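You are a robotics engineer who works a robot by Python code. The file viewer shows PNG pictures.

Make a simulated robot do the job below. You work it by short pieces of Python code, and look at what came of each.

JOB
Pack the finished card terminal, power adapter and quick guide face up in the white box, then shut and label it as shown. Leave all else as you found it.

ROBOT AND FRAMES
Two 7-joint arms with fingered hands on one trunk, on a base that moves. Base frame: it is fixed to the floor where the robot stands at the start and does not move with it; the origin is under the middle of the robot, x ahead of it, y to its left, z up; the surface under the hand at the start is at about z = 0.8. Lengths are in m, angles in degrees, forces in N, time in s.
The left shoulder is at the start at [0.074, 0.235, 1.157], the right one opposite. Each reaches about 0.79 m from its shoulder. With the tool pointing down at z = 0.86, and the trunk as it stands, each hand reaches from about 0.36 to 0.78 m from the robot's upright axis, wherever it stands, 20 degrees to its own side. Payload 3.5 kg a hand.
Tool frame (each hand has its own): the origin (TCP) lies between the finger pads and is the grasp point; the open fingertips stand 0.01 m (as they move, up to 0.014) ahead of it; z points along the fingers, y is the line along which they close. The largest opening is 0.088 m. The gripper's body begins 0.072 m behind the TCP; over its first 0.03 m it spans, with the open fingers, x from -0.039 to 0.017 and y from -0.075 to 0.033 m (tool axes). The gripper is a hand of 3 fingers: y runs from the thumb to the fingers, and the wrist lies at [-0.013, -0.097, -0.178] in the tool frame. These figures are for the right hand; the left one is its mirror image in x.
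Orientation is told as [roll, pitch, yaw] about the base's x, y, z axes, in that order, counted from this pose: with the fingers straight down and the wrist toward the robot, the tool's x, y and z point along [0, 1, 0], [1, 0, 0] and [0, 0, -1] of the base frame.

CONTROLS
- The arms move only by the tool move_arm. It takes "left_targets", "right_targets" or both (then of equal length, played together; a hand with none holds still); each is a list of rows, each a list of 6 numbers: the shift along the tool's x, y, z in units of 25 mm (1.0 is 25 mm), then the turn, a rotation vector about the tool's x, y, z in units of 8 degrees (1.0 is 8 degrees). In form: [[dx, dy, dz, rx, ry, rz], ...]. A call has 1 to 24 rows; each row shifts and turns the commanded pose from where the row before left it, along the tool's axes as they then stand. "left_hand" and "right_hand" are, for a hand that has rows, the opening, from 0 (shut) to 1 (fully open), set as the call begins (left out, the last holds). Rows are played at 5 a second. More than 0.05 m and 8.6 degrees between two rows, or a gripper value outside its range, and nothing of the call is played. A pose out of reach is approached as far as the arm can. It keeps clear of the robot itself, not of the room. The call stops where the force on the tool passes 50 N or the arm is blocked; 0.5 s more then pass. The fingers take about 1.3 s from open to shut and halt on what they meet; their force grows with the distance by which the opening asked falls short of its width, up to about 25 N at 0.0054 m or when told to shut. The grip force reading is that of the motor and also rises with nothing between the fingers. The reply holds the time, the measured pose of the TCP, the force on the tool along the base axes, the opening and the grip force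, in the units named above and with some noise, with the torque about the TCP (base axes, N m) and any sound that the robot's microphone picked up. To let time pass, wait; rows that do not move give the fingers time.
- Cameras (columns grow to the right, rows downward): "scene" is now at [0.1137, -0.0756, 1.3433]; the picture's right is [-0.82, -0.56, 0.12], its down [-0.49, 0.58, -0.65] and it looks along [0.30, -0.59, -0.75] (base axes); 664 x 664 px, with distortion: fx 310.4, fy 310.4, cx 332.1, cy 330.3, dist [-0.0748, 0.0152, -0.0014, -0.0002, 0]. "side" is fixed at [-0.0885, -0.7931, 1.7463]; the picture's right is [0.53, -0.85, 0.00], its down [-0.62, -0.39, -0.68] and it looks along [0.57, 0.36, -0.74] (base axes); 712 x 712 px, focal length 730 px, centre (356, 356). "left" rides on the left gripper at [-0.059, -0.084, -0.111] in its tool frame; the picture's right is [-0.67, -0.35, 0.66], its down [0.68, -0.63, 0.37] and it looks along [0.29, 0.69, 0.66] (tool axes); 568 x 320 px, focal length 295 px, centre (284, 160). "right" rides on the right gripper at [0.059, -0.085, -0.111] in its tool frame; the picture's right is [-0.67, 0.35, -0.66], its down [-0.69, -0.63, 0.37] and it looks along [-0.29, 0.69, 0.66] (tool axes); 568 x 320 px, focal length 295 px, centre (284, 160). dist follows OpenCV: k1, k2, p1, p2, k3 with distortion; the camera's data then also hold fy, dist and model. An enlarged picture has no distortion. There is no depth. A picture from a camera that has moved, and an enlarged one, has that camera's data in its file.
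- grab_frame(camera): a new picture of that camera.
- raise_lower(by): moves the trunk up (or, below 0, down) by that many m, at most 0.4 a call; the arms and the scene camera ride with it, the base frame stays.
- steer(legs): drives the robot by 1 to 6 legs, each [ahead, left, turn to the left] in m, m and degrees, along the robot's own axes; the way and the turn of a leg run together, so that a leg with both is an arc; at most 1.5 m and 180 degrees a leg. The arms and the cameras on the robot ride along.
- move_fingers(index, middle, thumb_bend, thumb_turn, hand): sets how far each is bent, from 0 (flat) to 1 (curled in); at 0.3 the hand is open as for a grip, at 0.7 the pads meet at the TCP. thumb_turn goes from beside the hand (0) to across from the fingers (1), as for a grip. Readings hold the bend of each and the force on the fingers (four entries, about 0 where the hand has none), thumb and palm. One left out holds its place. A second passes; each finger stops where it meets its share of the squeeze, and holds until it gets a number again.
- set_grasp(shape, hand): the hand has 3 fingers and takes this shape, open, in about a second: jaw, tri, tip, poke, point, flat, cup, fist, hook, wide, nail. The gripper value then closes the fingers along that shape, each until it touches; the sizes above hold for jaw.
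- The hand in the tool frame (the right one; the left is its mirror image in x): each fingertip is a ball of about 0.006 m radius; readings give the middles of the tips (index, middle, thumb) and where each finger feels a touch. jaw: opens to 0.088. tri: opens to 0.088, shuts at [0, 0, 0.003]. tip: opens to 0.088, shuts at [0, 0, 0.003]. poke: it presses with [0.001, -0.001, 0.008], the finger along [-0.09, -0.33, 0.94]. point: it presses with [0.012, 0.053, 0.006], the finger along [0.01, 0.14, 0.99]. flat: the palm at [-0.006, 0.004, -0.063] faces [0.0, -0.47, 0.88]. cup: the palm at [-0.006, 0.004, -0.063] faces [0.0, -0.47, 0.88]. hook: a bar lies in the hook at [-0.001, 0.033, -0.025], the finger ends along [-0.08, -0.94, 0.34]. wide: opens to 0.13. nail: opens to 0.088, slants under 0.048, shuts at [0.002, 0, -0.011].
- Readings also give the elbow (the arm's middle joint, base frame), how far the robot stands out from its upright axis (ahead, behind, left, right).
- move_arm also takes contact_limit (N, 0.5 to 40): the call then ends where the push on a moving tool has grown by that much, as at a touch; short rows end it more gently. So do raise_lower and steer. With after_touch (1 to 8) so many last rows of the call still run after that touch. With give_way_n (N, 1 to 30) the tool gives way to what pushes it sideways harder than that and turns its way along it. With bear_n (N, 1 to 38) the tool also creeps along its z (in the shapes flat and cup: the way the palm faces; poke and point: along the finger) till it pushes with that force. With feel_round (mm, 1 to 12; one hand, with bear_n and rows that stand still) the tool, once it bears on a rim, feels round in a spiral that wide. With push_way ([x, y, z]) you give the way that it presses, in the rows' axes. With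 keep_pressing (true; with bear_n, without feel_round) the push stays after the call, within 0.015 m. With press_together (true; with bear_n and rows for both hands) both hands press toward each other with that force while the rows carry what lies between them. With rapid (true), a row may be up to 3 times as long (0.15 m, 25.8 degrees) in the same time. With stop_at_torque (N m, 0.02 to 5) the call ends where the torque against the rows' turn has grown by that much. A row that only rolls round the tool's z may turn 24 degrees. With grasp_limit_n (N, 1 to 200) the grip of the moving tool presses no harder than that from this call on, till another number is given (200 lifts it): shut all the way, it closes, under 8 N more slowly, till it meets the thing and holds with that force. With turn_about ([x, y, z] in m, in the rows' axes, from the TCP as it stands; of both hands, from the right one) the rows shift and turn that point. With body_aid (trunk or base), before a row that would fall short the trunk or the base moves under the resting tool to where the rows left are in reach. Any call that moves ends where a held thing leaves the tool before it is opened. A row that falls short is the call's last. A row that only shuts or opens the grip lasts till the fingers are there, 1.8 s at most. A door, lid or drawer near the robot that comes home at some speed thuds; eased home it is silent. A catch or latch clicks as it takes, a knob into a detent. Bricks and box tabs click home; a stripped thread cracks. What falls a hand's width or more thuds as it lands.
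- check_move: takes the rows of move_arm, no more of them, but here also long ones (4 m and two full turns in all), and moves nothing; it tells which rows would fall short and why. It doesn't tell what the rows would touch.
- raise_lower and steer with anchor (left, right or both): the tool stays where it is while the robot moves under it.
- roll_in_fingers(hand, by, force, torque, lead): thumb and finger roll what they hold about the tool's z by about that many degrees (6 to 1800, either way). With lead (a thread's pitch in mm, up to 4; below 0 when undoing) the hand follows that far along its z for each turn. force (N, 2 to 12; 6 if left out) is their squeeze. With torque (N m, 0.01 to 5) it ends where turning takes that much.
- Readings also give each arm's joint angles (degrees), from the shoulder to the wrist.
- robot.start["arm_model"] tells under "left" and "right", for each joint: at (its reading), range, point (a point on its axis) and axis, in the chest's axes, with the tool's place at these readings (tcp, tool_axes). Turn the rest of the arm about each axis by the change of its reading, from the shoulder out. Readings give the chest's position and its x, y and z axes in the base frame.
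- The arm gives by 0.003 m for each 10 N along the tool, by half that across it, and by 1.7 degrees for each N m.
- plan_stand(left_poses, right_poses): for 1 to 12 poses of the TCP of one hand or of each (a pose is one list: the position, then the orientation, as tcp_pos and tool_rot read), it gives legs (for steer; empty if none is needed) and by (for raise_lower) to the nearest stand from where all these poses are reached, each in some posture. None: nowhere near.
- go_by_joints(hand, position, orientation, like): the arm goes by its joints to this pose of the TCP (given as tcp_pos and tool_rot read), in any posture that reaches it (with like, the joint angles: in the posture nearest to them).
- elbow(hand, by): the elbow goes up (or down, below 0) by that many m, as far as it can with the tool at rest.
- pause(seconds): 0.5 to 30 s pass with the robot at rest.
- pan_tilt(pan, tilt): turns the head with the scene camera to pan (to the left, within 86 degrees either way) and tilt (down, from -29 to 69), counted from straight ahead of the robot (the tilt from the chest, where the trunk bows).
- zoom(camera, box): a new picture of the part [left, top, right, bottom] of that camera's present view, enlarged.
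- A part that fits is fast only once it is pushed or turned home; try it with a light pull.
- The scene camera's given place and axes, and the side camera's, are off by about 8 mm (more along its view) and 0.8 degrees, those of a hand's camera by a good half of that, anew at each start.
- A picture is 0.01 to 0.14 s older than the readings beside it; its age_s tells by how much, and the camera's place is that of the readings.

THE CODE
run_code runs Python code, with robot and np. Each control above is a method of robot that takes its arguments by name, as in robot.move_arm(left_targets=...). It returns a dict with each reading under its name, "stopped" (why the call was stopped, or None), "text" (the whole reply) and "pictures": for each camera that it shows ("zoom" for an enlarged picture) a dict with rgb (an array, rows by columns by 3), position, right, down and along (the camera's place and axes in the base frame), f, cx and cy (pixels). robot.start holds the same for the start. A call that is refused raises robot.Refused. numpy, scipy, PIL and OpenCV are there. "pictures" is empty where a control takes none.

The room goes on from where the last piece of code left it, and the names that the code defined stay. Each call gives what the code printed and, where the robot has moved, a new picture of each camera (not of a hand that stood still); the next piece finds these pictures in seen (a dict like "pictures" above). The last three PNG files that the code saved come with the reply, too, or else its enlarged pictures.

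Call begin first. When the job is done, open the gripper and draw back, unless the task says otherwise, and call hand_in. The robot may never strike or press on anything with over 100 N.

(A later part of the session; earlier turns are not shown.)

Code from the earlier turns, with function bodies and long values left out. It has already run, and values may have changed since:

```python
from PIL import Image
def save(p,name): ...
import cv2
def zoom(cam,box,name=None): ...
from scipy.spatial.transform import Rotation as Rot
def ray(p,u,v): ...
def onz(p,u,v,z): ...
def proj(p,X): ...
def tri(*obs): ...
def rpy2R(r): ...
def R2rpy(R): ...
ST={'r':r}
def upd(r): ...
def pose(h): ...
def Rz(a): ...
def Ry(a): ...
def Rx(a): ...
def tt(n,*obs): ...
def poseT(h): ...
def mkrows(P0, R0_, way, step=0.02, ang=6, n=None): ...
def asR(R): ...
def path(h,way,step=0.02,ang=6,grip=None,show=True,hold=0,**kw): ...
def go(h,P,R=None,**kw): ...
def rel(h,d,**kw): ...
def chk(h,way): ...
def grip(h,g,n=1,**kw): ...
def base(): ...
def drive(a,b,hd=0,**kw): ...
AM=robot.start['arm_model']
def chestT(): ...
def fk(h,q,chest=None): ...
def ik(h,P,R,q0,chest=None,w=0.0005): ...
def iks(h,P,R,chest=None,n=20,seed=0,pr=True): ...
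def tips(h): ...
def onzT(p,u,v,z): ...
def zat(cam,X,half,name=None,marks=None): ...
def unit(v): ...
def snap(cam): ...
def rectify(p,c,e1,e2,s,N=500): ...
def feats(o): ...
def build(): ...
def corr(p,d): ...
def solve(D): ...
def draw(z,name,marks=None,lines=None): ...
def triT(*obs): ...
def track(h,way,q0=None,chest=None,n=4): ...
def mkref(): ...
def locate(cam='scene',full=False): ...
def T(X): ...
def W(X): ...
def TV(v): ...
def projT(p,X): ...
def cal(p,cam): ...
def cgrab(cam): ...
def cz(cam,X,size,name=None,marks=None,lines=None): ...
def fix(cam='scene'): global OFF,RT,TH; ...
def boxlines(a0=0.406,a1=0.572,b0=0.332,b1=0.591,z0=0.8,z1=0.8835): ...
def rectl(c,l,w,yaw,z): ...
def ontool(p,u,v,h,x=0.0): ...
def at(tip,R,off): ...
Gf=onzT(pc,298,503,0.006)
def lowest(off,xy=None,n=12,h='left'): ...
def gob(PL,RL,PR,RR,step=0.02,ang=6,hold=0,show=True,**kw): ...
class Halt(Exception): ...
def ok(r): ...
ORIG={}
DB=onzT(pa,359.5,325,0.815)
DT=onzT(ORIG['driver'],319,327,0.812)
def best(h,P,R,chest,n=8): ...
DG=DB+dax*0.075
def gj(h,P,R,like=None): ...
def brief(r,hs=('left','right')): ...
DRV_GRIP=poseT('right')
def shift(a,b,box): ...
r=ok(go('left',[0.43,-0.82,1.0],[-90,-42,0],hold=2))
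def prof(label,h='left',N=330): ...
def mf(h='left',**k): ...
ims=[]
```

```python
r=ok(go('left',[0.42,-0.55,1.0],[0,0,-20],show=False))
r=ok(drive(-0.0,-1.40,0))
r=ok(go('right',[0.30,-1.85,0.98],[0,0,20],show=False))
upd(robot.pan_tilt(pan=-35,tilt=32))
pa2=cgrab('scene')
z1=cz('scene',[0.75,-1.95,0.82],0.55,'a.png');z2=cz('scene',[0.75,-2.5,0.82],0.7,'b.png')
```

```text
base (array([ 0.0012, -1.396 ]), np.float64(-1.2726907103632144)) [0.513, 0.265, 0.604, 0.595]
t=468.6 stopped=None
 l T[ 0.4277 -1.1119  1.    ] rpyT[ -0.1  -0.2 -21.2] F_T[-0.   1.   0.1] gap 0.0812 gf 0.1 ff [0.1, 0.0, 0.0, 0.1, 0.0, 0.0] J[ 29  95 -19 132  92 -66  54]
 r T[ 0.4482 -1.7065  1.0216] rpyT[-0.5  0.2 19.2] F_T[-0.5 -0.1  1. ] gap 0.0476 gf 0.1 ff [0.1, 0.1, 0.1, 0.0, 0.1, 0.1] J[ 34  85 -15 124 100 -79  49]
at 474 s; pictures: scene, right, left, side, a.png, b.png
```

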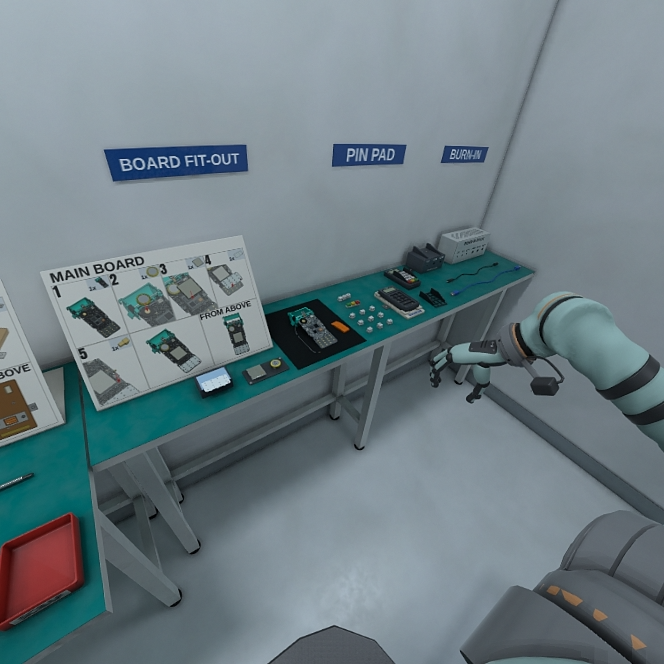

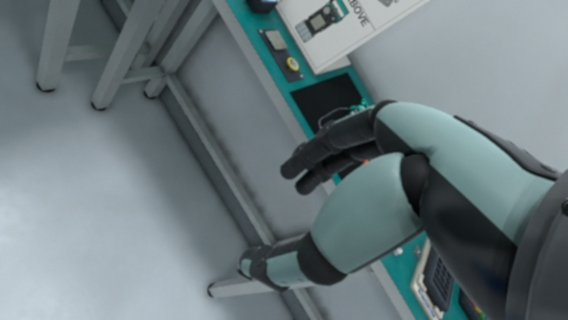

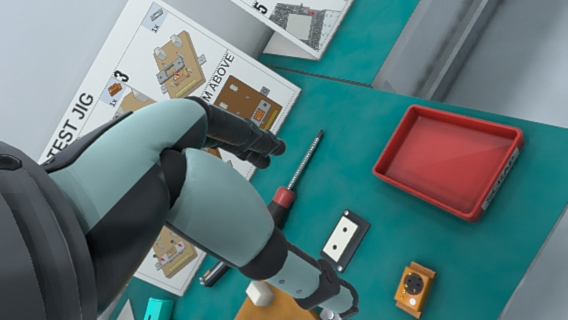

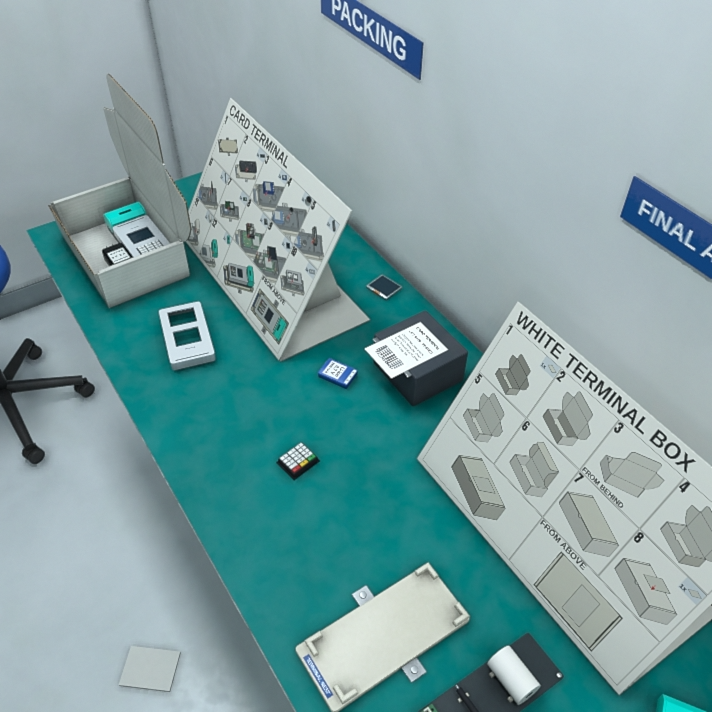

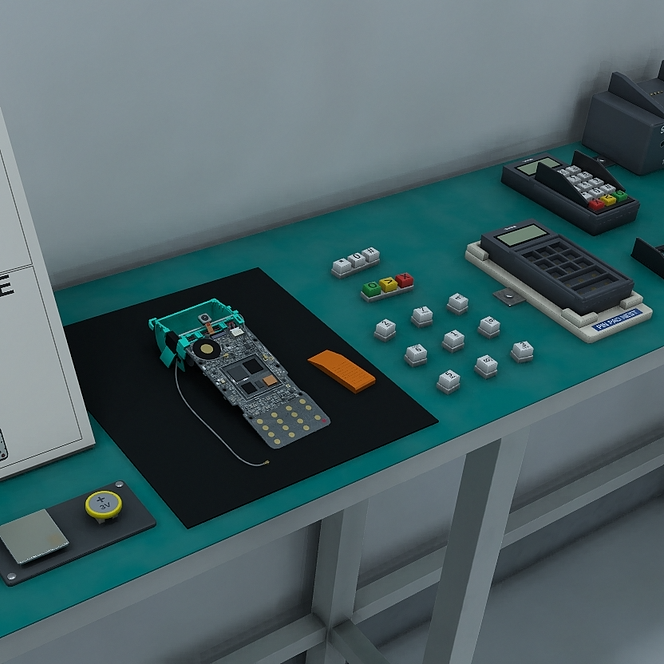

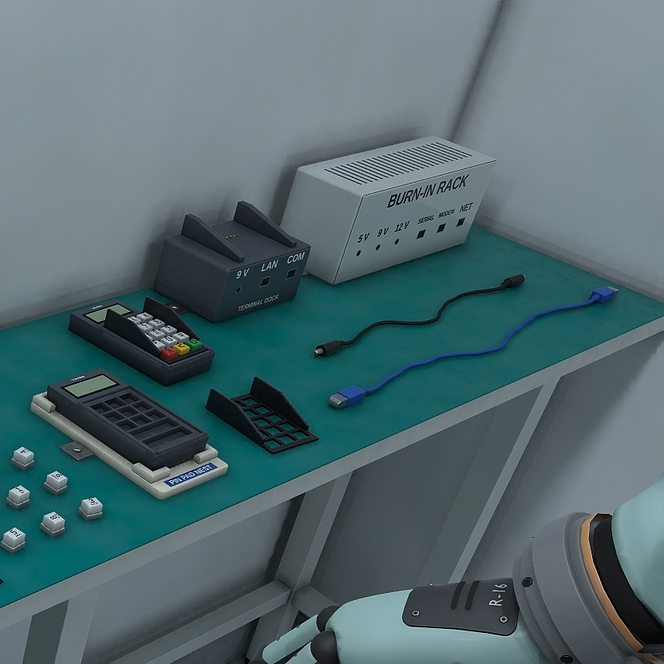

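```python
r=ok(go('right',[0.40,-1.70,1.0],[0,0,20],show=False))
r=ok(drive(-0.19,-1.40,0));r=ok(drive(-0.19,-0.08,0))
upd(robot.pan_tilt(pan=10,tilt=40));fix();print(base())
zs=cz('side',[0.54,0.2,0.81],0.22,'a.png');zc=cz('scene',[0.54,0.2,0.81],0.22,'b.png');ORIG['cover']=zs;ORIG['cover2']=zc
zg=cz('side',Gf,0.25,'c.png')
```

```text
base (array([-0.1883, -1.397 ]), np.float64(-0.37269071036321577)) [0.486, 0.265, 0.603, 0.605]
t=480.8 stopped=None
 l T[ 0.2345 -1.1109  1.0002] rpyT[ -0.2  -0.1 -20. ] F_T[-0.8 -0.  -0.4] gap 0.0812 gf 0.1 ff [0.1, 0.0, 0.0, 0.0, 0.0, 0.0] J[ 30  96 -18 133  94 -65  54]
 r T[ 0.2209 -1.6956  1.    ] rpyT[-0.2  0.4 20.9] F_T[-0.1 -0.4 -0.8] gap 0.0476 gf 0.1 ff [0.0, 0.1, 0.0, 0.0, 0.1, 0.0] J[ 18  94  -5 134  96 -68  52]
base (array([-0.2155, -0.1508]), np.float64(1.5273092896367828)) [0.485, 0.265, 0.602, 0.606]
t=487.3 stopped=None
 l T[0.198  0.1511 1.0014] rpyT[ -0.2  -0.3 -18.5] F_T[0.7 0.6 1. ] gap 0.0812 gf 0.0 ff [0.1, 0.1, 0.1, 0.0, 0.0, 0.0] J[ 30  96 -18 133  94 -65  54]
 r T[ 0.2012 -0.4361  1.0003] rpyT[-0.1  0.1 22.4] F_T[ 1.3  0.1 -0.4] gap 0.0476 gf 0.0 ff [0.0, 0.0, 0.0, 0.0, 0.1, 0.1] J[ 18  94  -5 134  96 -68  52]
world->odo shift [ 0.003  -0.0025  0.0003] turn -0.1 n [445, 697] rms 0.16
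(array([-0.2185, -0.1486]), np.float64(1.6224696913265326))
at 492 s; pictures: scene, right, left, side, a.png, b.png, c.png
```

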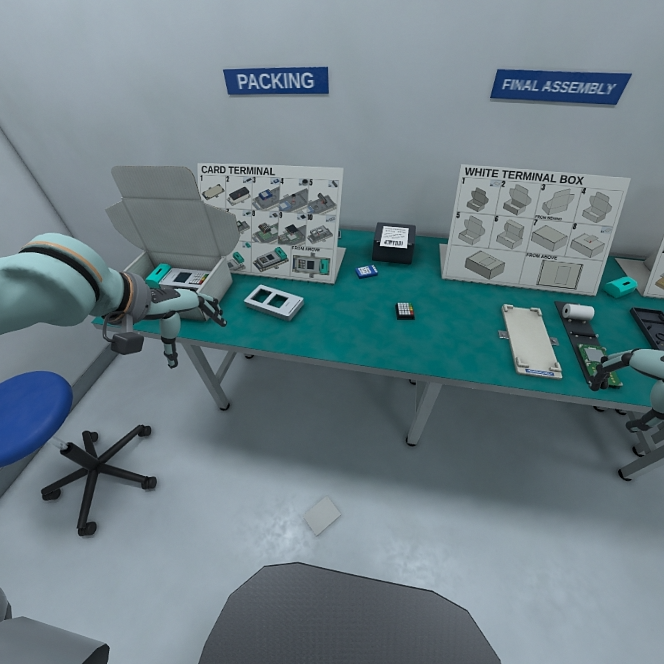

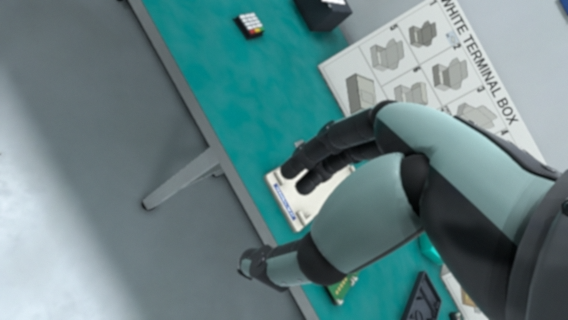

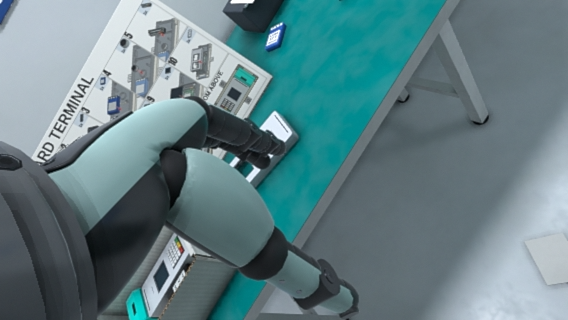

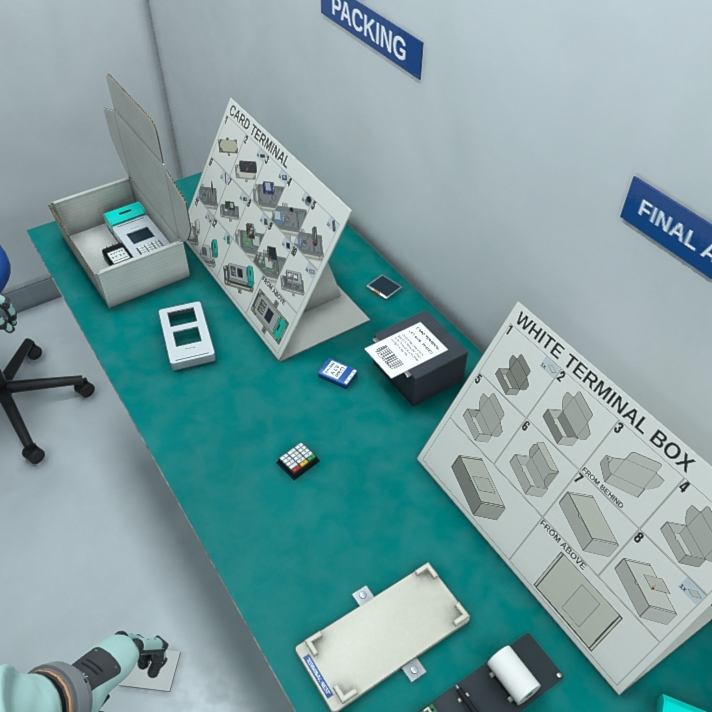

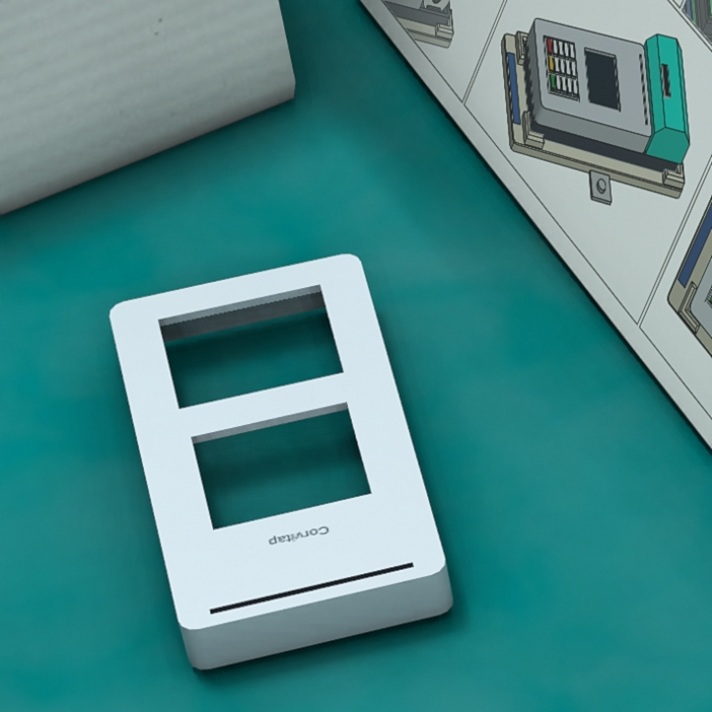

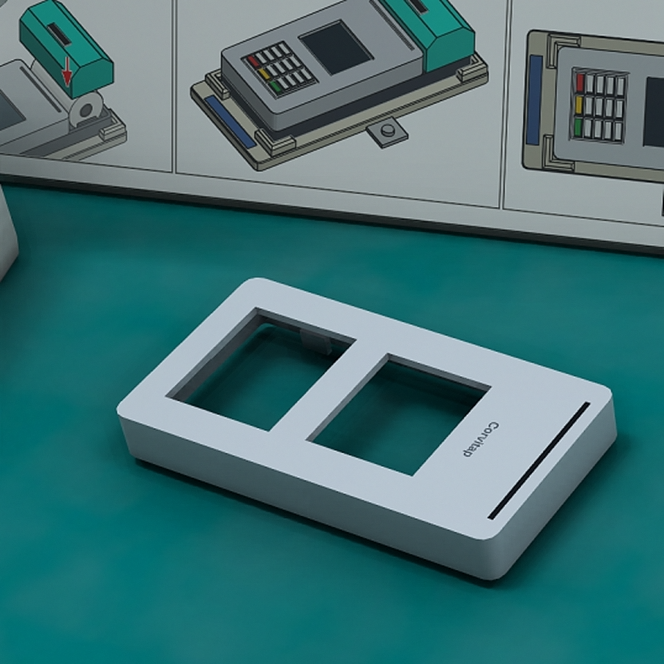

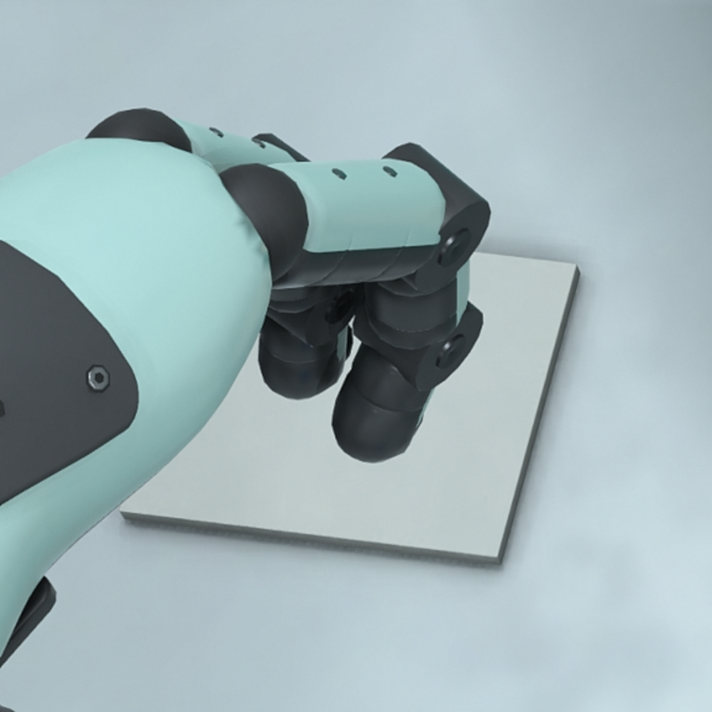

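```python
Q=[triT((zs,158,319),(zc,165,396)),triT((zs,321,285),(zc,256,307)),triT((zs,213,529),(zc,413,477)),triT((zs,371,493),(zc,492,387)),triT((zs,210,611),(zc,490,519)),triT((zs,413,565),(zc,588,402))]
for q in Q: print(q)
zt=np.mean([q[0][2] for q in Q])
cv_=np.array([onzT(zs,u,v,zt) for u,v in [(107,305),(358,251),(447,572),(180,633)]]);print(cv_)
CV=cv_.mean(0);cax=unit(cv_[0]+cv_[1]-cv_[2]-cv_[3]);CVY=np.degrees(np.arctan2(cax[1],cax[0]))-90;print(CV,CVY,np.linalg.norm(cv_[0]-cv_[3]),np.linalg.norm(cv_[0]-cv_[1]))
print('guide',[onzT(zg,u,v,0.006) for u,v in [(120,511),(499,557),(577,265)]])
r=ok(drive(-0.16,-0.06,0));fix()
r=upd(robot.set_grasp(shape='wide',hand='left'))
CG=CV+cax*0.022
r=ok(go('left',[CG[0],CG[1],0.88],[0,0,CVY],grip=0.76,hold=2))
r=ok(go('left',[CG[0],CG[1],zt-0.0075],step=0.007,contact_limit=3));print(tips('left'))
z=cz('side',CV,0.22,'a.png',tips('left'))
```

```text
(array([0.4934, 0.2391, 0.8188]), [0.0001, 0.0001])
(array([0.5415, 0.2273, 0.8182]), [0.0, 0.0])
(array([0.4725, 0.1488, 0.8187]), [0.0003, 0.0003])
(array([0.5173, 0.1379, 0.8187]), [0.0002, 0.0002])
(array([0.4591, 0.1196, 0.8187]), [0.0002, 0.0002])
(array([0.5156, 0.1055, 0.8188]), [0.0001, 0.0001])
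[[0.4829 0.2533 0.8186]
 [0.5572 0.2348 0.8186]
 [0.5226 0.0978 0.8186]
 [0.4487 0.1166 0.8186]]
[0.5028 0.1756 0.8186] -14.106214940988238 0.14092270055586115 0.07663135544603367
guide [array([0.1216, 0.0132, 0.006 ]), array([ 0.2151, -0.0626,  0.006 ]), array([0.2713, 0.0073, 0.006 ])]
base (array([-0.1574, -0.0556]), np.float64(0.12246969132653263)) [0.486, 0.256, 0.603, 0.605]
t=496.3 stopped=None
 l T[0.2619 0.2339 1.0004] rpyT[  0.   -0.1 -19.7] F_T[ 0.8 -0.4 -0.1] gap 0.0812 gf 0.0 ff [0.0, 0.0, 0.0, 0.0, 0.1, 0.0] J[ 30  96 -18 133  94 -65  54]
 r T[ 0.2522 -0.3525  0.9989] rpyT[-0.2  0.4 21.3] F_T[1.  0.6 0.7] gap 0.0476 gf 0.2 ff [0.0, 0.1, 0.0, 0.0, 0.0, 0.0] J[ 18  94  -5 134  96 -68  52]
world->odo shift [-0.0007 -0.0013  0.0004] turn 0.03 n [434, 712] rms 0.18
t=502.5 stopped=None
 l T[0.5076 0.1952 0.8796] rpyT[ -0.1  -0.2 -14.4] F_T[ 0.  -0.5  0.4] gap 0.0958 gf 0.0 ff [0.1, 0.0, 0.0, 0.0, 0.0, 0.1] J[ 60  46 -40  70  74 -69  34]
t=505.6 stopped=None
 l T[0.5098 0.1982 0.8109] rpyT[ -0.1  -0.2 -14.4] F_T[ 0.2 -0.6 -0.1] gap 0.0958 gf 0.0 ff [0.1, 0.0, 0.0, 0.0, 0.1, 0.0] J[ 56  40 -41  62  69 -58  26]
[[0.5621 0.1795 0.811 ]
 [0.5658 0.1929 0.8099]
 [0.4556 0.2121 0.8118]]
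at 506 s; pictures: scene, right, left, side, a.png
```

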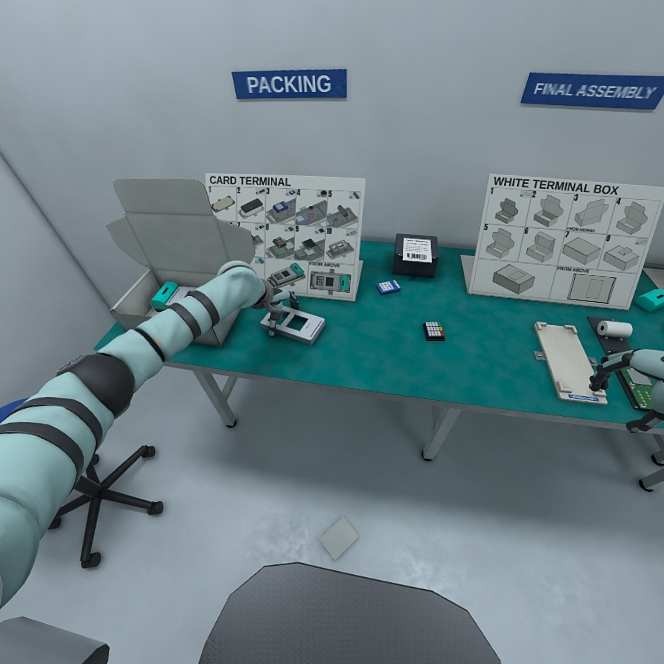

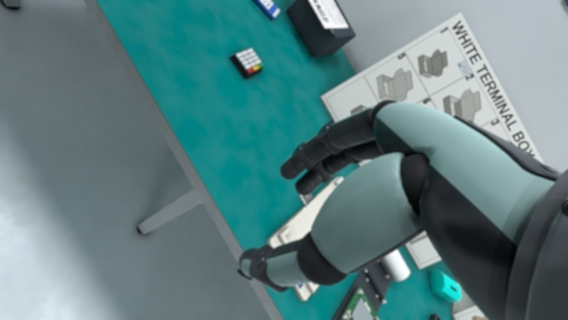

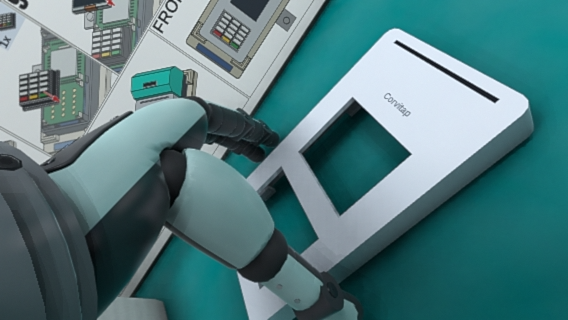

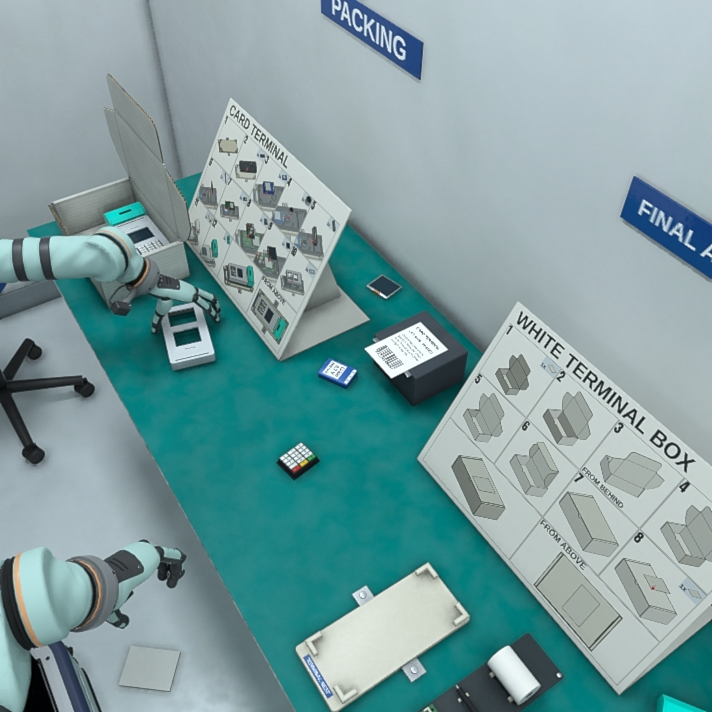

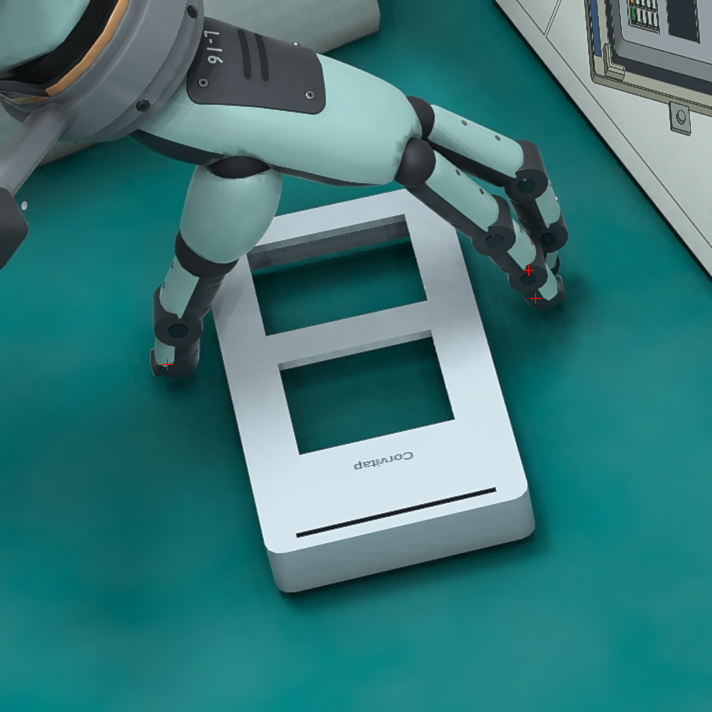

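```python
print(base(), poseT('left'), poseT('right'))
p=cgrab('scene'); save(p['rgb'],'s1.png') if False else None
```

```text
(array([-0.1567, -0.0543]), np.float64(0.09383546022176148)) (array([0.5098, 0.1982, 0.8109]), array([[ 0.2488,  0.9686,  0.0029],
       [ 0.9686, -0.2488, -0.0026],
       [-0.0017,  0.0035, -1.    ]])) (array([ 0.2528, -0.3515,  0.999 ]), array([[-0.3632,  0.9317, -0.0036],
       [ 0.9317,  0.3631, -0.0052],
       [-0.0035, -0.0052, -1.    ]]))
at 506 s; pictures: none, as the robot has not moved
```

```python
from PIL import Image
for c in ['scene','side','left']:
    p=cgrab(c); Image.fromarray(p['rgb']).save(f'v_{c}.png')
print(ST['r']['text'])
```

```text
t: 505.6
left_tcp_pos: [0.5464, -0.0375, 0.8109]
left_tool_rot: [-0.1, -0.2, -39.6]
left_wrist_force: [-0.1, -0.6, -0.1]
left_torque: [-0.02, -0.03, -0.03]
left_finger_gap: 0.0958
left_gripper_force: 0.0
left_shape: wide
left_bend: [0.27, 0.26, 0.18, 0.97]
left_finger forces: [0.1, 0.0, 0.0, 0.0, 0.1, 0.0]
left_fingertips: [[-0.0051, 0.0553, 0.0001], [0.0089, 0.0556, 0.0012], [0.0, -0.0559, -0.0011]]
left_joint angles: [56.3, 40.5, -41.3, 61.8, 68.8, -58.5, 26.4]
left_elbow: [0.2664, 0.229, 1.0224]
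right_tcp_pos: [0.0799, -0.4255, 0.999]
right_tool_rot: [-0.2, 0.3, -3.9]
right_wrist_force: [-0.1, -0.1, -0.2]
right_torque: [-0.03, -0.01, 0.02]
right_finger_gap: 0.0476
right_gripper_force: 0.2
right_shape: jaw
right_bend: [0.48, 0.48, 0.49, 1.0]
right_finger forces: [0.0, 0.0, 0.0, 0.1, 0.0, 0.0]
right_fingertips: [[0.0055, 0.03, 0.0026], [-0.0093, 0.0299, 0.0037], [0.0002, -0.0311, 0.0013]]
right_joint angles: [17.2, 94.6, -4.3, 134.0, 95.8, -68.1, 51.7]
right_elbow: [-0.2948, -0.5147, 1.1763]
left joints allow a turn about the tool's z of: [40.0, -90.0]
trunk travel left (down, up): [-0.231, 0.224]
robot x, y, heading: [-0.1641, 0.0178, -25.1]
stands out: [0.736, 0.256, 0.45, 0.606]
chest position: [-0.1511, 0.0089, 1.1547]
chest axes: [[0.8976, -0.4193, -0.1357], [0.4233, 0.906, 0.0005], [0.1228, -0.0579, 0.9907]]
head pan, tilt: [10.1, 40.0]
stops so far: 1, the hardest at 51 N
at 506 s; pictures: v_scene.png, v_side.png, v_left.png
```

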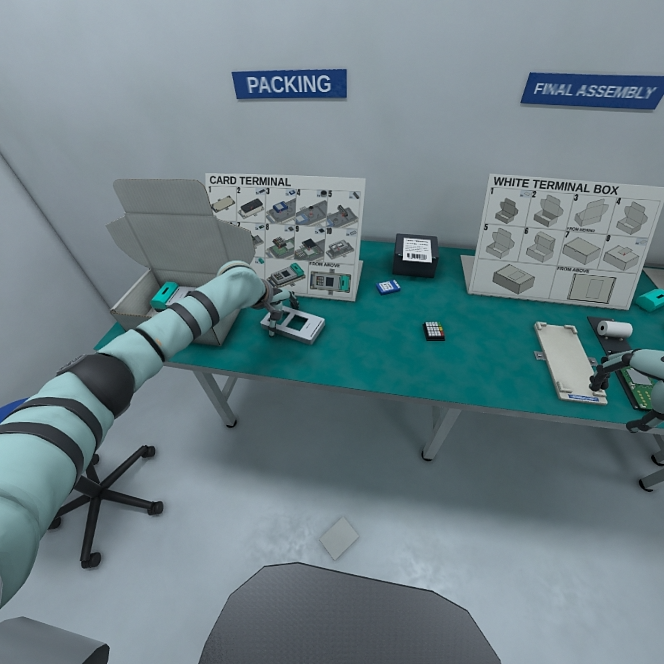

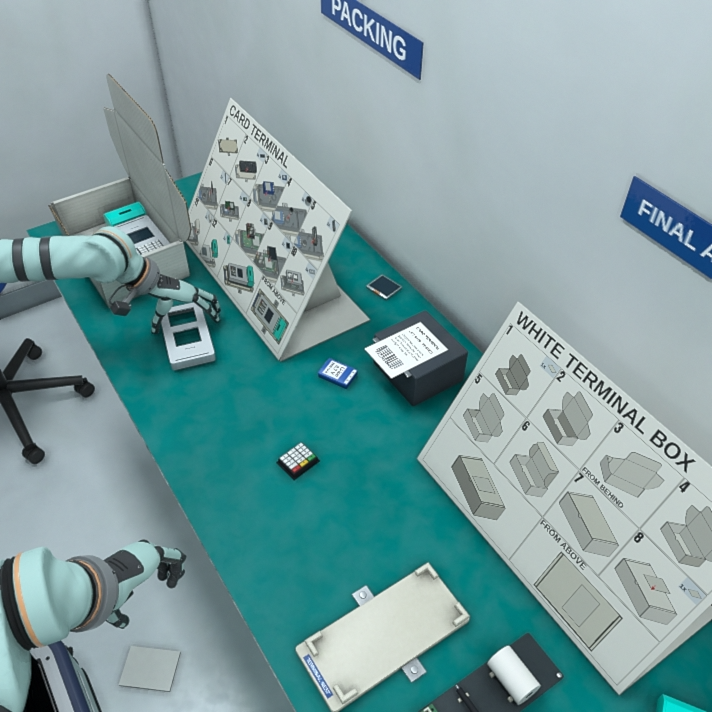

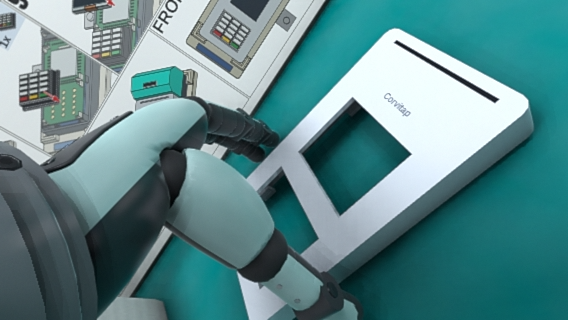

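```python
r=grip('left',0.0,n=10,grasp_limit_n=10)
print(r['left_finger forces'],r['left_fingertips'],r['left_bend'])
z=cz('side',poseT('left')[0],0.25,'a1.png')
```

```text
t=508.7 stopped=None
 l T[0.5091 0.1967 0.8111] rpyT[ -0.1  -0.1 -14.4] F_T[ 0.2 -0.8  1.8] gap 0.0737 gf 10.2 ff [8.7, 5.3, 0.0, 0.1, 14.2, 0.0] J[ 56  40 -41  62  69 -59  26]
[8.7, 5.3, 0.0, 0.1, 14.2, 0.0] [[-0.005, 0.0353, 0.0037], [0.0094, 0.0356, 0.0032], [0.0001, -0.0525, 0.0007]] [0.44, 0.43, 0.24, 0.98]
at 509 s; pictures: scene, left, side, a1.png
```

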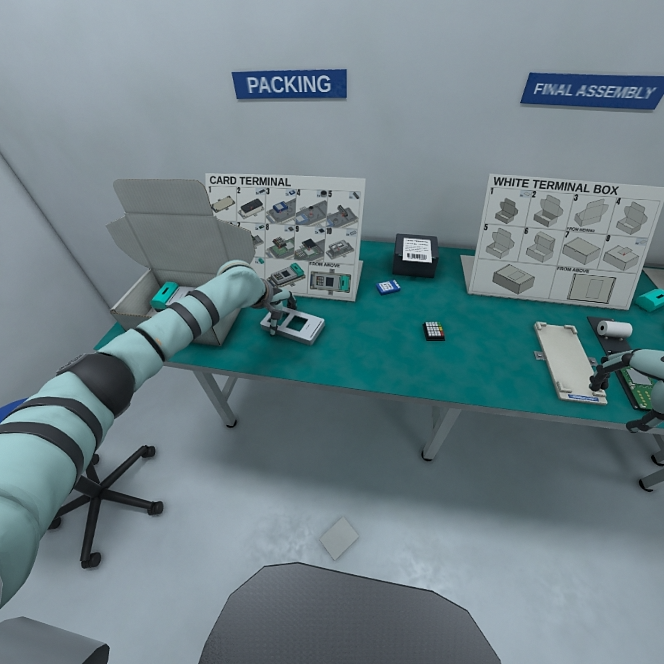

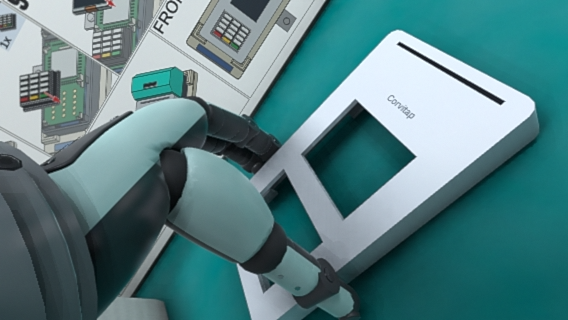

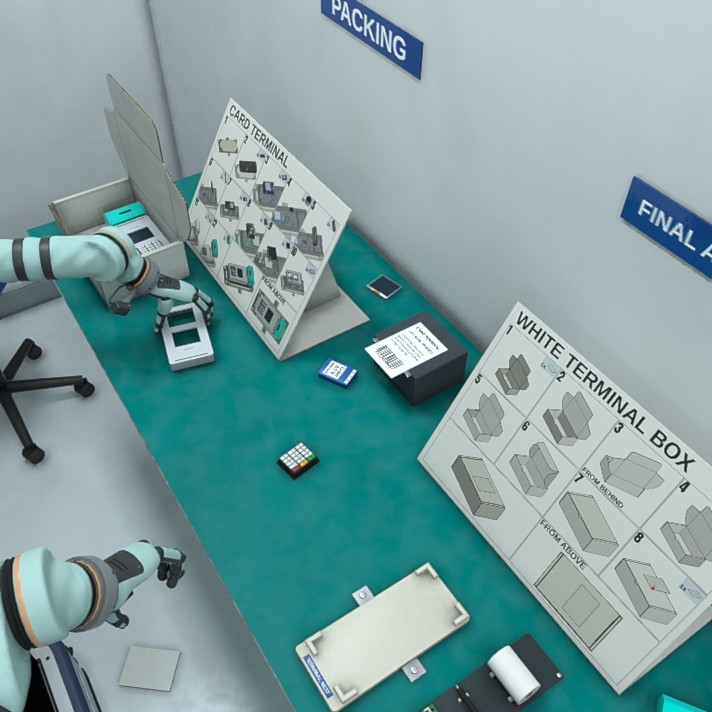

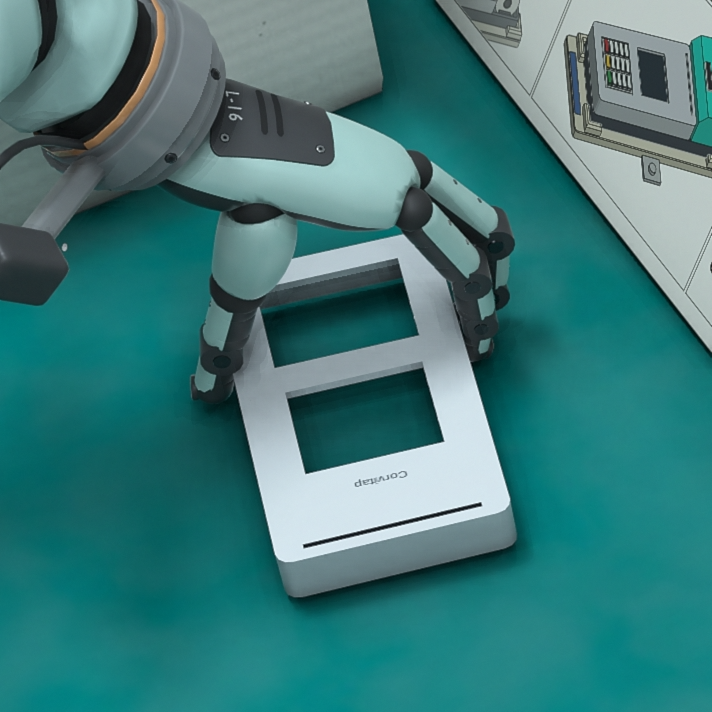

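```python
PL0,RL0=poseT('left')
r=ok(rel('left',[0,0,0.015],step=0.005))
print(r['left_finger forces'],r['left_fingertips'])
z1=cz('side',PL0,0.25,'a1.png')
r=upd(robot.pause(seconds=4));brief(r,('left',));print(r['left_fingertips'])
z2=cz('side',PL0,0.25,'a2.png')
```

```text
t=509.6 stopped=None
 l T[0.5101 0.1993 0.8262] rpyT[  0.   -0.2 -14.4] F_T[-0.1  0.  -0.7] gap 0.0735 gf 9.8 ff [8.6, 5.2, 0.1, 0.1, 13.7, 0.0] J[ 57  42 -41  64  70 -61  28]
[8.6, 5.2, 0.1, 0.1, 13.7, 0.0] [[-0.005, 0.0353, 0.0037], [0.0094, 0.0356, 0.0032], [0.0001, -0.0525, 0.0007]]
t=513.6 stopped=None
 l T[0.5103 0.1989 0.8264] rpyT[ -0.1  -0.2 -14.4] F_T[ 0.3 -1.1 -0.6] gap 0.0735 gf 9.8 ff [8.6, 5.4, 0.1, 0.0, 13.8, 0.1] J[ 57  42 -41  64  70 -61  28]
[[-0.005, 0.0353, 0.0037], [0.0094, 0.0356, 0.0032], [0.0001, -0.0525, 0.0007]]
at 514 s; pictures: scene, left, side, a1.png, a2.png
```

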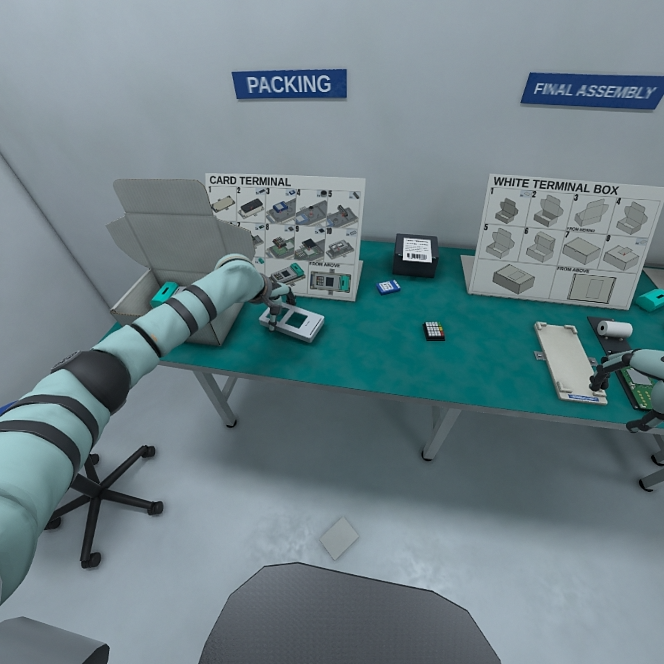

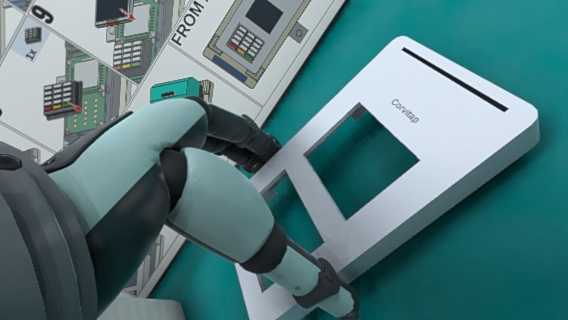

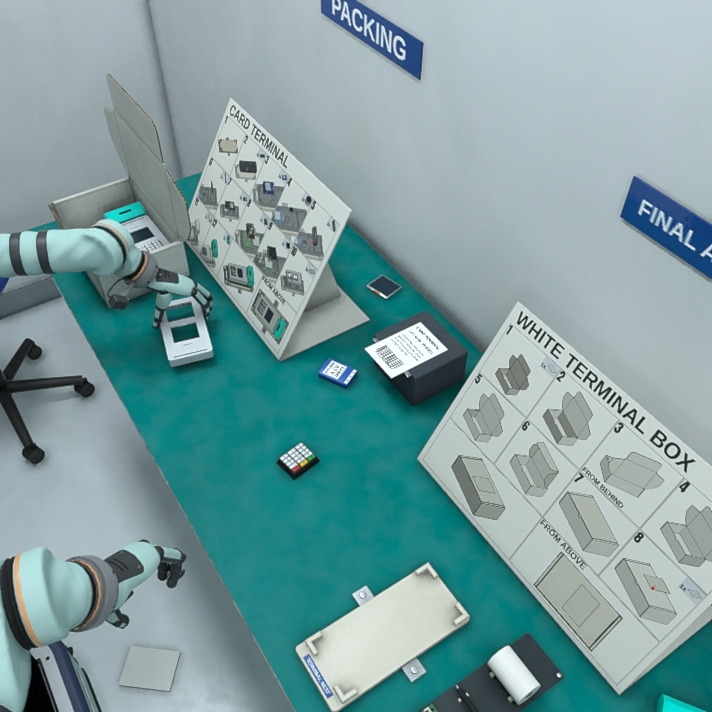

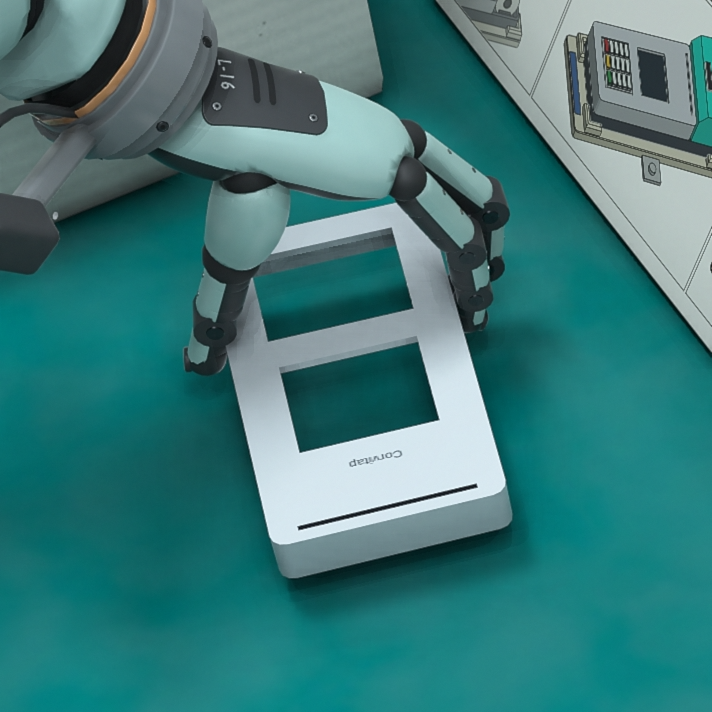

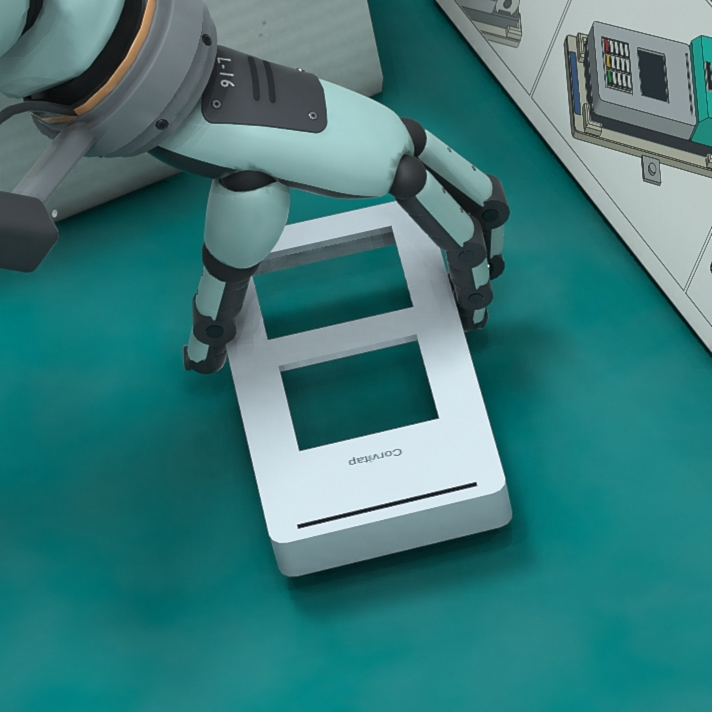

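```python
PLg=np.array([0.5091,0.1967,0.8111]);RLg=rpy2R([-0.1,-0.1,-14.4])
# cover frame: origin centre of top face; ex = toward keypad end, ez = out of flat face
RC0=np.c_[cax,np.cross([0,0,1],cax),[0,0,1]]
CinL=(RLg.T@(CV-PLg),RLg.T@RC0);print(CinL)
def coverpose(P,R,C=None):
    C=C or CinL; return P+R@C[0],R@C[1]
def clampR(Rc,off=23):
    # plate direction d=ex of cover; fingers on the hollow side (-ez)
    d=Rc[:,0];n=-Rc[:,2];c,s=np.cos(np.radians(off)),np.sin(np.radians(off))
    z=c*d-s*n;y=s*d+c*n;return np.c_[np.cross(y,z),y,z]
cp,cR=chestT();b0=base()[0]
for (ba,bb) in [(-0.157,-0.056),(-0.06,-0.36)]:
  ch=(cp+np.r_[ba-b0[0],bb-b0[1],0],cR)
  for pit in (-90,-70,-50):
    for yaw in (0,-20):
      PLh=np.array([0.44,bb+0.06,0.96]);RLh=rpy2R([0,pit,yaw])
      Pc,Rc=coverpose(PLh,RLh);RRh=clampR(Rc);PRh=Pc-Rc[:,0]*(0.0705-0.03)
      a=iks('left',PLh,RLh,ch,n=8,pr=False);b=iks('right',PRh,RRh,ch,n=8,pr=False)
      print(ba,pit,yaw,'L',(round(a[0][0]),np.round(a[0][1]),a[0][2]) if a else None,'R',R2rpy(RRh).round(),(round(b[0][0]),np.round(b[0][1]),b[0][2]) if b else None)
print(AM['left']['range'])
```

```text
(array([-0.022 , -0.0008, -0.0075]), array([[ 1.    , -0.0051, -0.0017],
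       [-0.0051, -1.    ,  0.0017],
       [-0.0018, -0.0017, -1.    ]]))
-0.157 -90 0 L (49, array([ 52.,  26., -72.,  81.,  69.,  97., -92.]), array([0.1298, 0.2532, 0.959 ])) R [90.  0. 23.] (47, array([  80.,   37., -100.,   58.,   26.,   58.,  120.]), array([ 0.1992, -0.3806,  1.097 ]))
-0.157 -90 -20 L (58, array([ 54.,  35., -76.,  82.,  68.,  84., -65.]), array([0.1326, 0.2944, 0.983 ])) R [90.  0.  3.] (57, array([ 54.,  42., -61.,  87.,  38.,  12., 108.]), array([ 0.134 , -0.441 ,  1.0101]))
-0.157 -70 0 L (47, array([  44.,   27.,  -57.,   97.,   95.,   78., -107.]), array([0.1028, 0.2693, 0.9384])) R [98. 19. 24.] (29, array([  82.,   39., -101.,   61.,   24.,   54.,  143.]), array([ 0.1999, -0.3855,  1.1077]))
-0.157 -70 -20 L (45, array([ 42.,  37., -54.,  99.,  99.,  50., -82.]), array([0.0917, 0.3187, 0.9551])) R [98. 19.  4.] (55, array([ 65.,  47., -76.,  89.,  70.,  16., 103.]), array([ 0.1559, -0.4464,  1.0572]))
-0.157 -50 0 L (39, array([ 37.,  17., -38., 105., -18., -71.,  80.]), array([0.0763, 0.2324, 0.9067])) R [108.  36.  29.] (17, array([  79.,   40.,  -92.,   62., -147.,  -50.,   22.]), array([ 0.1941, -0.3958,  1.0976]))
-0.157 -50 -20 L (37, array([ 36.,  28., -34., 107.,  -4., -45.,  63.]), array([0.0712, 0.2875, 0.9211])) R [108.  36.   9.] (54, array([ 45.,  36., -43.,  90., 102., -21.,  89.]), array([ 0.1093, -0.4266,  0.9674]))
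-0.06 -90 0 L (44, array([  32.,   26.,  -62.,  100.,   57.,   89., -101.]), array([ 0.1426, -0.0285,  0.9002])) R [90.  0. 23.] (53, array([ 67.,  51., -84.,  91.,  26.,  36., 116.]), array([ 0.2508, -0.7641,  1.0751]))
-0.06 -90 -20 L (41, array([ 36.,  38., -66., 103.,  60.,  77., -76.]), array([0.1564, 0.0234, 0.935 ])) R [90.  0.  3.] (34, array([ 29.,  37., -39., 110.,  69., -11.,  69.]), array([ 0.1338, -0.7529,  0.9255]))
-0.06 -70 0 L (29, array([  34.,   29.,  -61.,  115.,   86.,   88., -120.]), array([ 0.1509, -0.0146,  0.9106])) R [98. 19. 24.] (42, array([  82.,   51., -105.,   93.,   45.,   41.,  122.]), array([ 0.2748, -0.7475,  1.1324]))
-0.06 -70 -20 L (27, array([ 15.,  24., -36., 117., -62., -31.,  95.]), array([ 0.0602, -0.0172,  0.8732])) R [98. 19.  4.] (32, array([ 34.,  42., -46., 112.,  44., -12., 119.]), array([ 0.1529, -0.7703,  0.951 ]))
-0.06 -50 0 L (21, array([ 12.,  -2., -31., 123., -30., -60.,  51.]), array([ 0.0378, -0.1491,  0.852 ])) R [108.  36.  29.] (31, array([ 43.,  40., -42.,  93., 133., -42.,  68.]), array([ 0.1938, -0.7515,  0.9705]))
-0.06 -50 -20 L (18, array([ 18.,  20., -30., 126.,  -3., -51.,  49.]), array([ 0.0779, -0.0371,  0.8709])) R [108.  36.   9.] (31, array([  33.,   41.,  -43.,  113., -130.,   20.,  -64.]), array([ 0.1494, -0.7664,  0.9453]))
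[[-66.0, 170.0], [-23.0, 147.0], [-147.0, 147.0], [2.0, 144.0], [-164.0, 164.0], [-164.0, 164.0], [-172.0, 172.0]]
at 514 s; pictures: none, as the robot has not moved
```

```python
PLh=np.array([0.445,0.01,0.945]);RLh=rpy2R([0,-90,-20])
wayL=[([0.50,0.17,0.89],rpy2R([0,0,-14.4])),([0.47,0.08,0.95],rpy2R([0,-35,-20])),(PLh,RLh)]
chk('left',wayL)
from scipy.spatial.transform import Slerp
def dense(h,way,step=0.03,ang=10):
    P,R=poseT(h);out=[]
    for p,q in way:
        q=asR(q);p=np.array(p,float);rv=Rot.from_matrix(R.T@q).as_rotvec()
        k=max(1,int(np.ceil(max(np.linalg.norm(p-P)/step,np.degrees(np.linalg.norm(rv))/ang))))
        for i in range(1,k+1): out.append((P+(p-P)*i/k,R@Rot.from_rotvec(rv*i/k).as_matrix()))
        P,R=p,q
    return out
track('left',dense('left',wayL))
Pc,Rc=coverpose(PLh,RLh);RRh=clampR(Rc);PRh=Pc-Rc[:,0]*(0.0705+0.04)
print(PRh,R2rpy(RRh))
wayR=[([0.33,-0.25,1.0],rpy2R([45,0,10])),(PRh,RRh)]
chk('right',wayR);track('right',dense('right',wayR))
```

```text
6 rows: every row is in reach
left fingertips at the last pose, as now bent (base frame): [[0.406, -0.187, 0.981], [0.416, -0.177, 0.981], [0.408, -0.182, 0.894]]
[0.507 0.189 0.848] [ 58  42 -41  67  70 -64  32] err 0.000 margin 65 elbow [0.1474 0.3281 1.0328]
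[0.503 0.18  0.869] [ 59  44 -41  71  71 -68  36] err 0.000 margin 67 elbow [0.1493 0.3311 1.0402]
[0.5  0.17 0.89] [ 60  44 -41  74  72 -72  39] err 0.000 margin 67 elbow [0.1521 0.3329 1.0482]
[0.492 0.148 0.905] [ 56  46 -39  84  63 -66  44] err 0.000 margin 60 elbow [0.1364 0.3464 1.0354]
[0.485 0.125 0.92 ] [ 52  46 -37  92  53 -61  48] err 0.000 margin 52 elbow [0.1226 0.3528 1.0206]
[0.478 0.103 0.935] [ 48  45 -36  98  41 -55  52] err 0.000 margin 46 elbow [0.1102 0.3526 1.0028]
[0.47 0.08 0.95] [ 44  42 -34 103  28 -50  55] err 0.000 margin 41 elbow [0.0989 0.3473 0.9838]
[0.466 0.068 0.949] [ 38  38 -32 104  11 -41  58] err 0.000 margin 40 elbow [0.0785 0.3345 0.9534]
[0.462 0.057 0.948] [ 33  32 -30 102 -10 -31  63] err 0.000 margin 42 elbow [0.0572 0.3137 0.9239]
[0.458 0.045 0.948] [ 27  23 -25  99 -37 -18  72] err 0.000 margin 45 elbow [0.0324 0.2771 0.8932]
[0.453 0.033 0.947] [ 26  18 -24  94 -96 -16 125] err 0.000 margin 41 elbow [0.0223 0.2554 0.8818]
[0.449 0.022 0.946] [  29   21  -33   87 -111  -35  153] err 0.000 margin 19 elbow [0.0378 0.262  0.8909]
[0.445 0.01  0.945] [  32   19  -37   77 -116  -52  167] err 0.000 margin 5 elbow [0.0514 0.2475 0.8942]
[ 0.3928 -0.112   0.9448] [89.7686  0.2068  3.0998]
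4 rows: every row is in reach
right fingertips at the last pose, as now bent (base frame): [[0.337, -0.277, 0.95], [0.337, -0.277, 0.936], [0.28, -0.255, 0.945]]
[ 0.268 -0.331  0.999] [ 24  88 -10 129  99 -68  52] err 0.000 margin 15 elbow [-0.0268 -0.5897  1.1481]
[ 0.284 -0.311  0.999] [ 28  83 -13 125 101 -67  54] err 0.000 margin 19 elbow [-0.0117 -0.5847  1.1247]
[ 0.299 -0.291  1.   ] [ 30  78 -15 121 103 -64  55] err 0.000 margin 23 elbow [ 0.0018 -0.5778  1.1035]
[ 0.315 -0.27   1.   ] [ 31  73 -17 118 104 -61  56] err 0.000 margin 26 elbow [ 0.014  -0.5688  1.0816]
[ 0.33 -0.25  1.  ] [ 33  68 -18 114 105 -57  57] err 0.000 margin 30 elbow [ 0.025  -0.5578  1.0605]
[ 0.34  -0.227  0.991] [ 32  63 -20 112 104 -51  55] err 0.000 margin 32 elbow [ 0.0315 -0.5451  1.0366]
[ 0.351 -0.204  0.982] [ 32  59 -23 109 104 -45  53] err 0.000 margin 35 elbow [ 0.0376 -0.5307  1.015 ]
[ 0.361 -0.181  0.972] [ 32  53 -25 105 105 -39  49] err 0.000 margin 39 elbow [ 0.0434 -0.5136  0.9938]
[ 0.372 -0.158  0.963] [ 32  48 -27 101 108 -33  42] err 0.000 margin 43 elbow [ 0.0485 -0.4926  0.9722]
[ 0.382 -0.135  0.954] [ 32  41 -27  96 114 -30  34] err 0.000 margin 48 elbow [ 0.051  -0.4639  0.9467]
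[ 0.393 -0.112  0.945] [ 31  31 -25  90 120 -31  25] err 0.000 margin 44 elbow [ 0.05   -0.4254  0.9197]
at 514 s; pictures: scene, side
```

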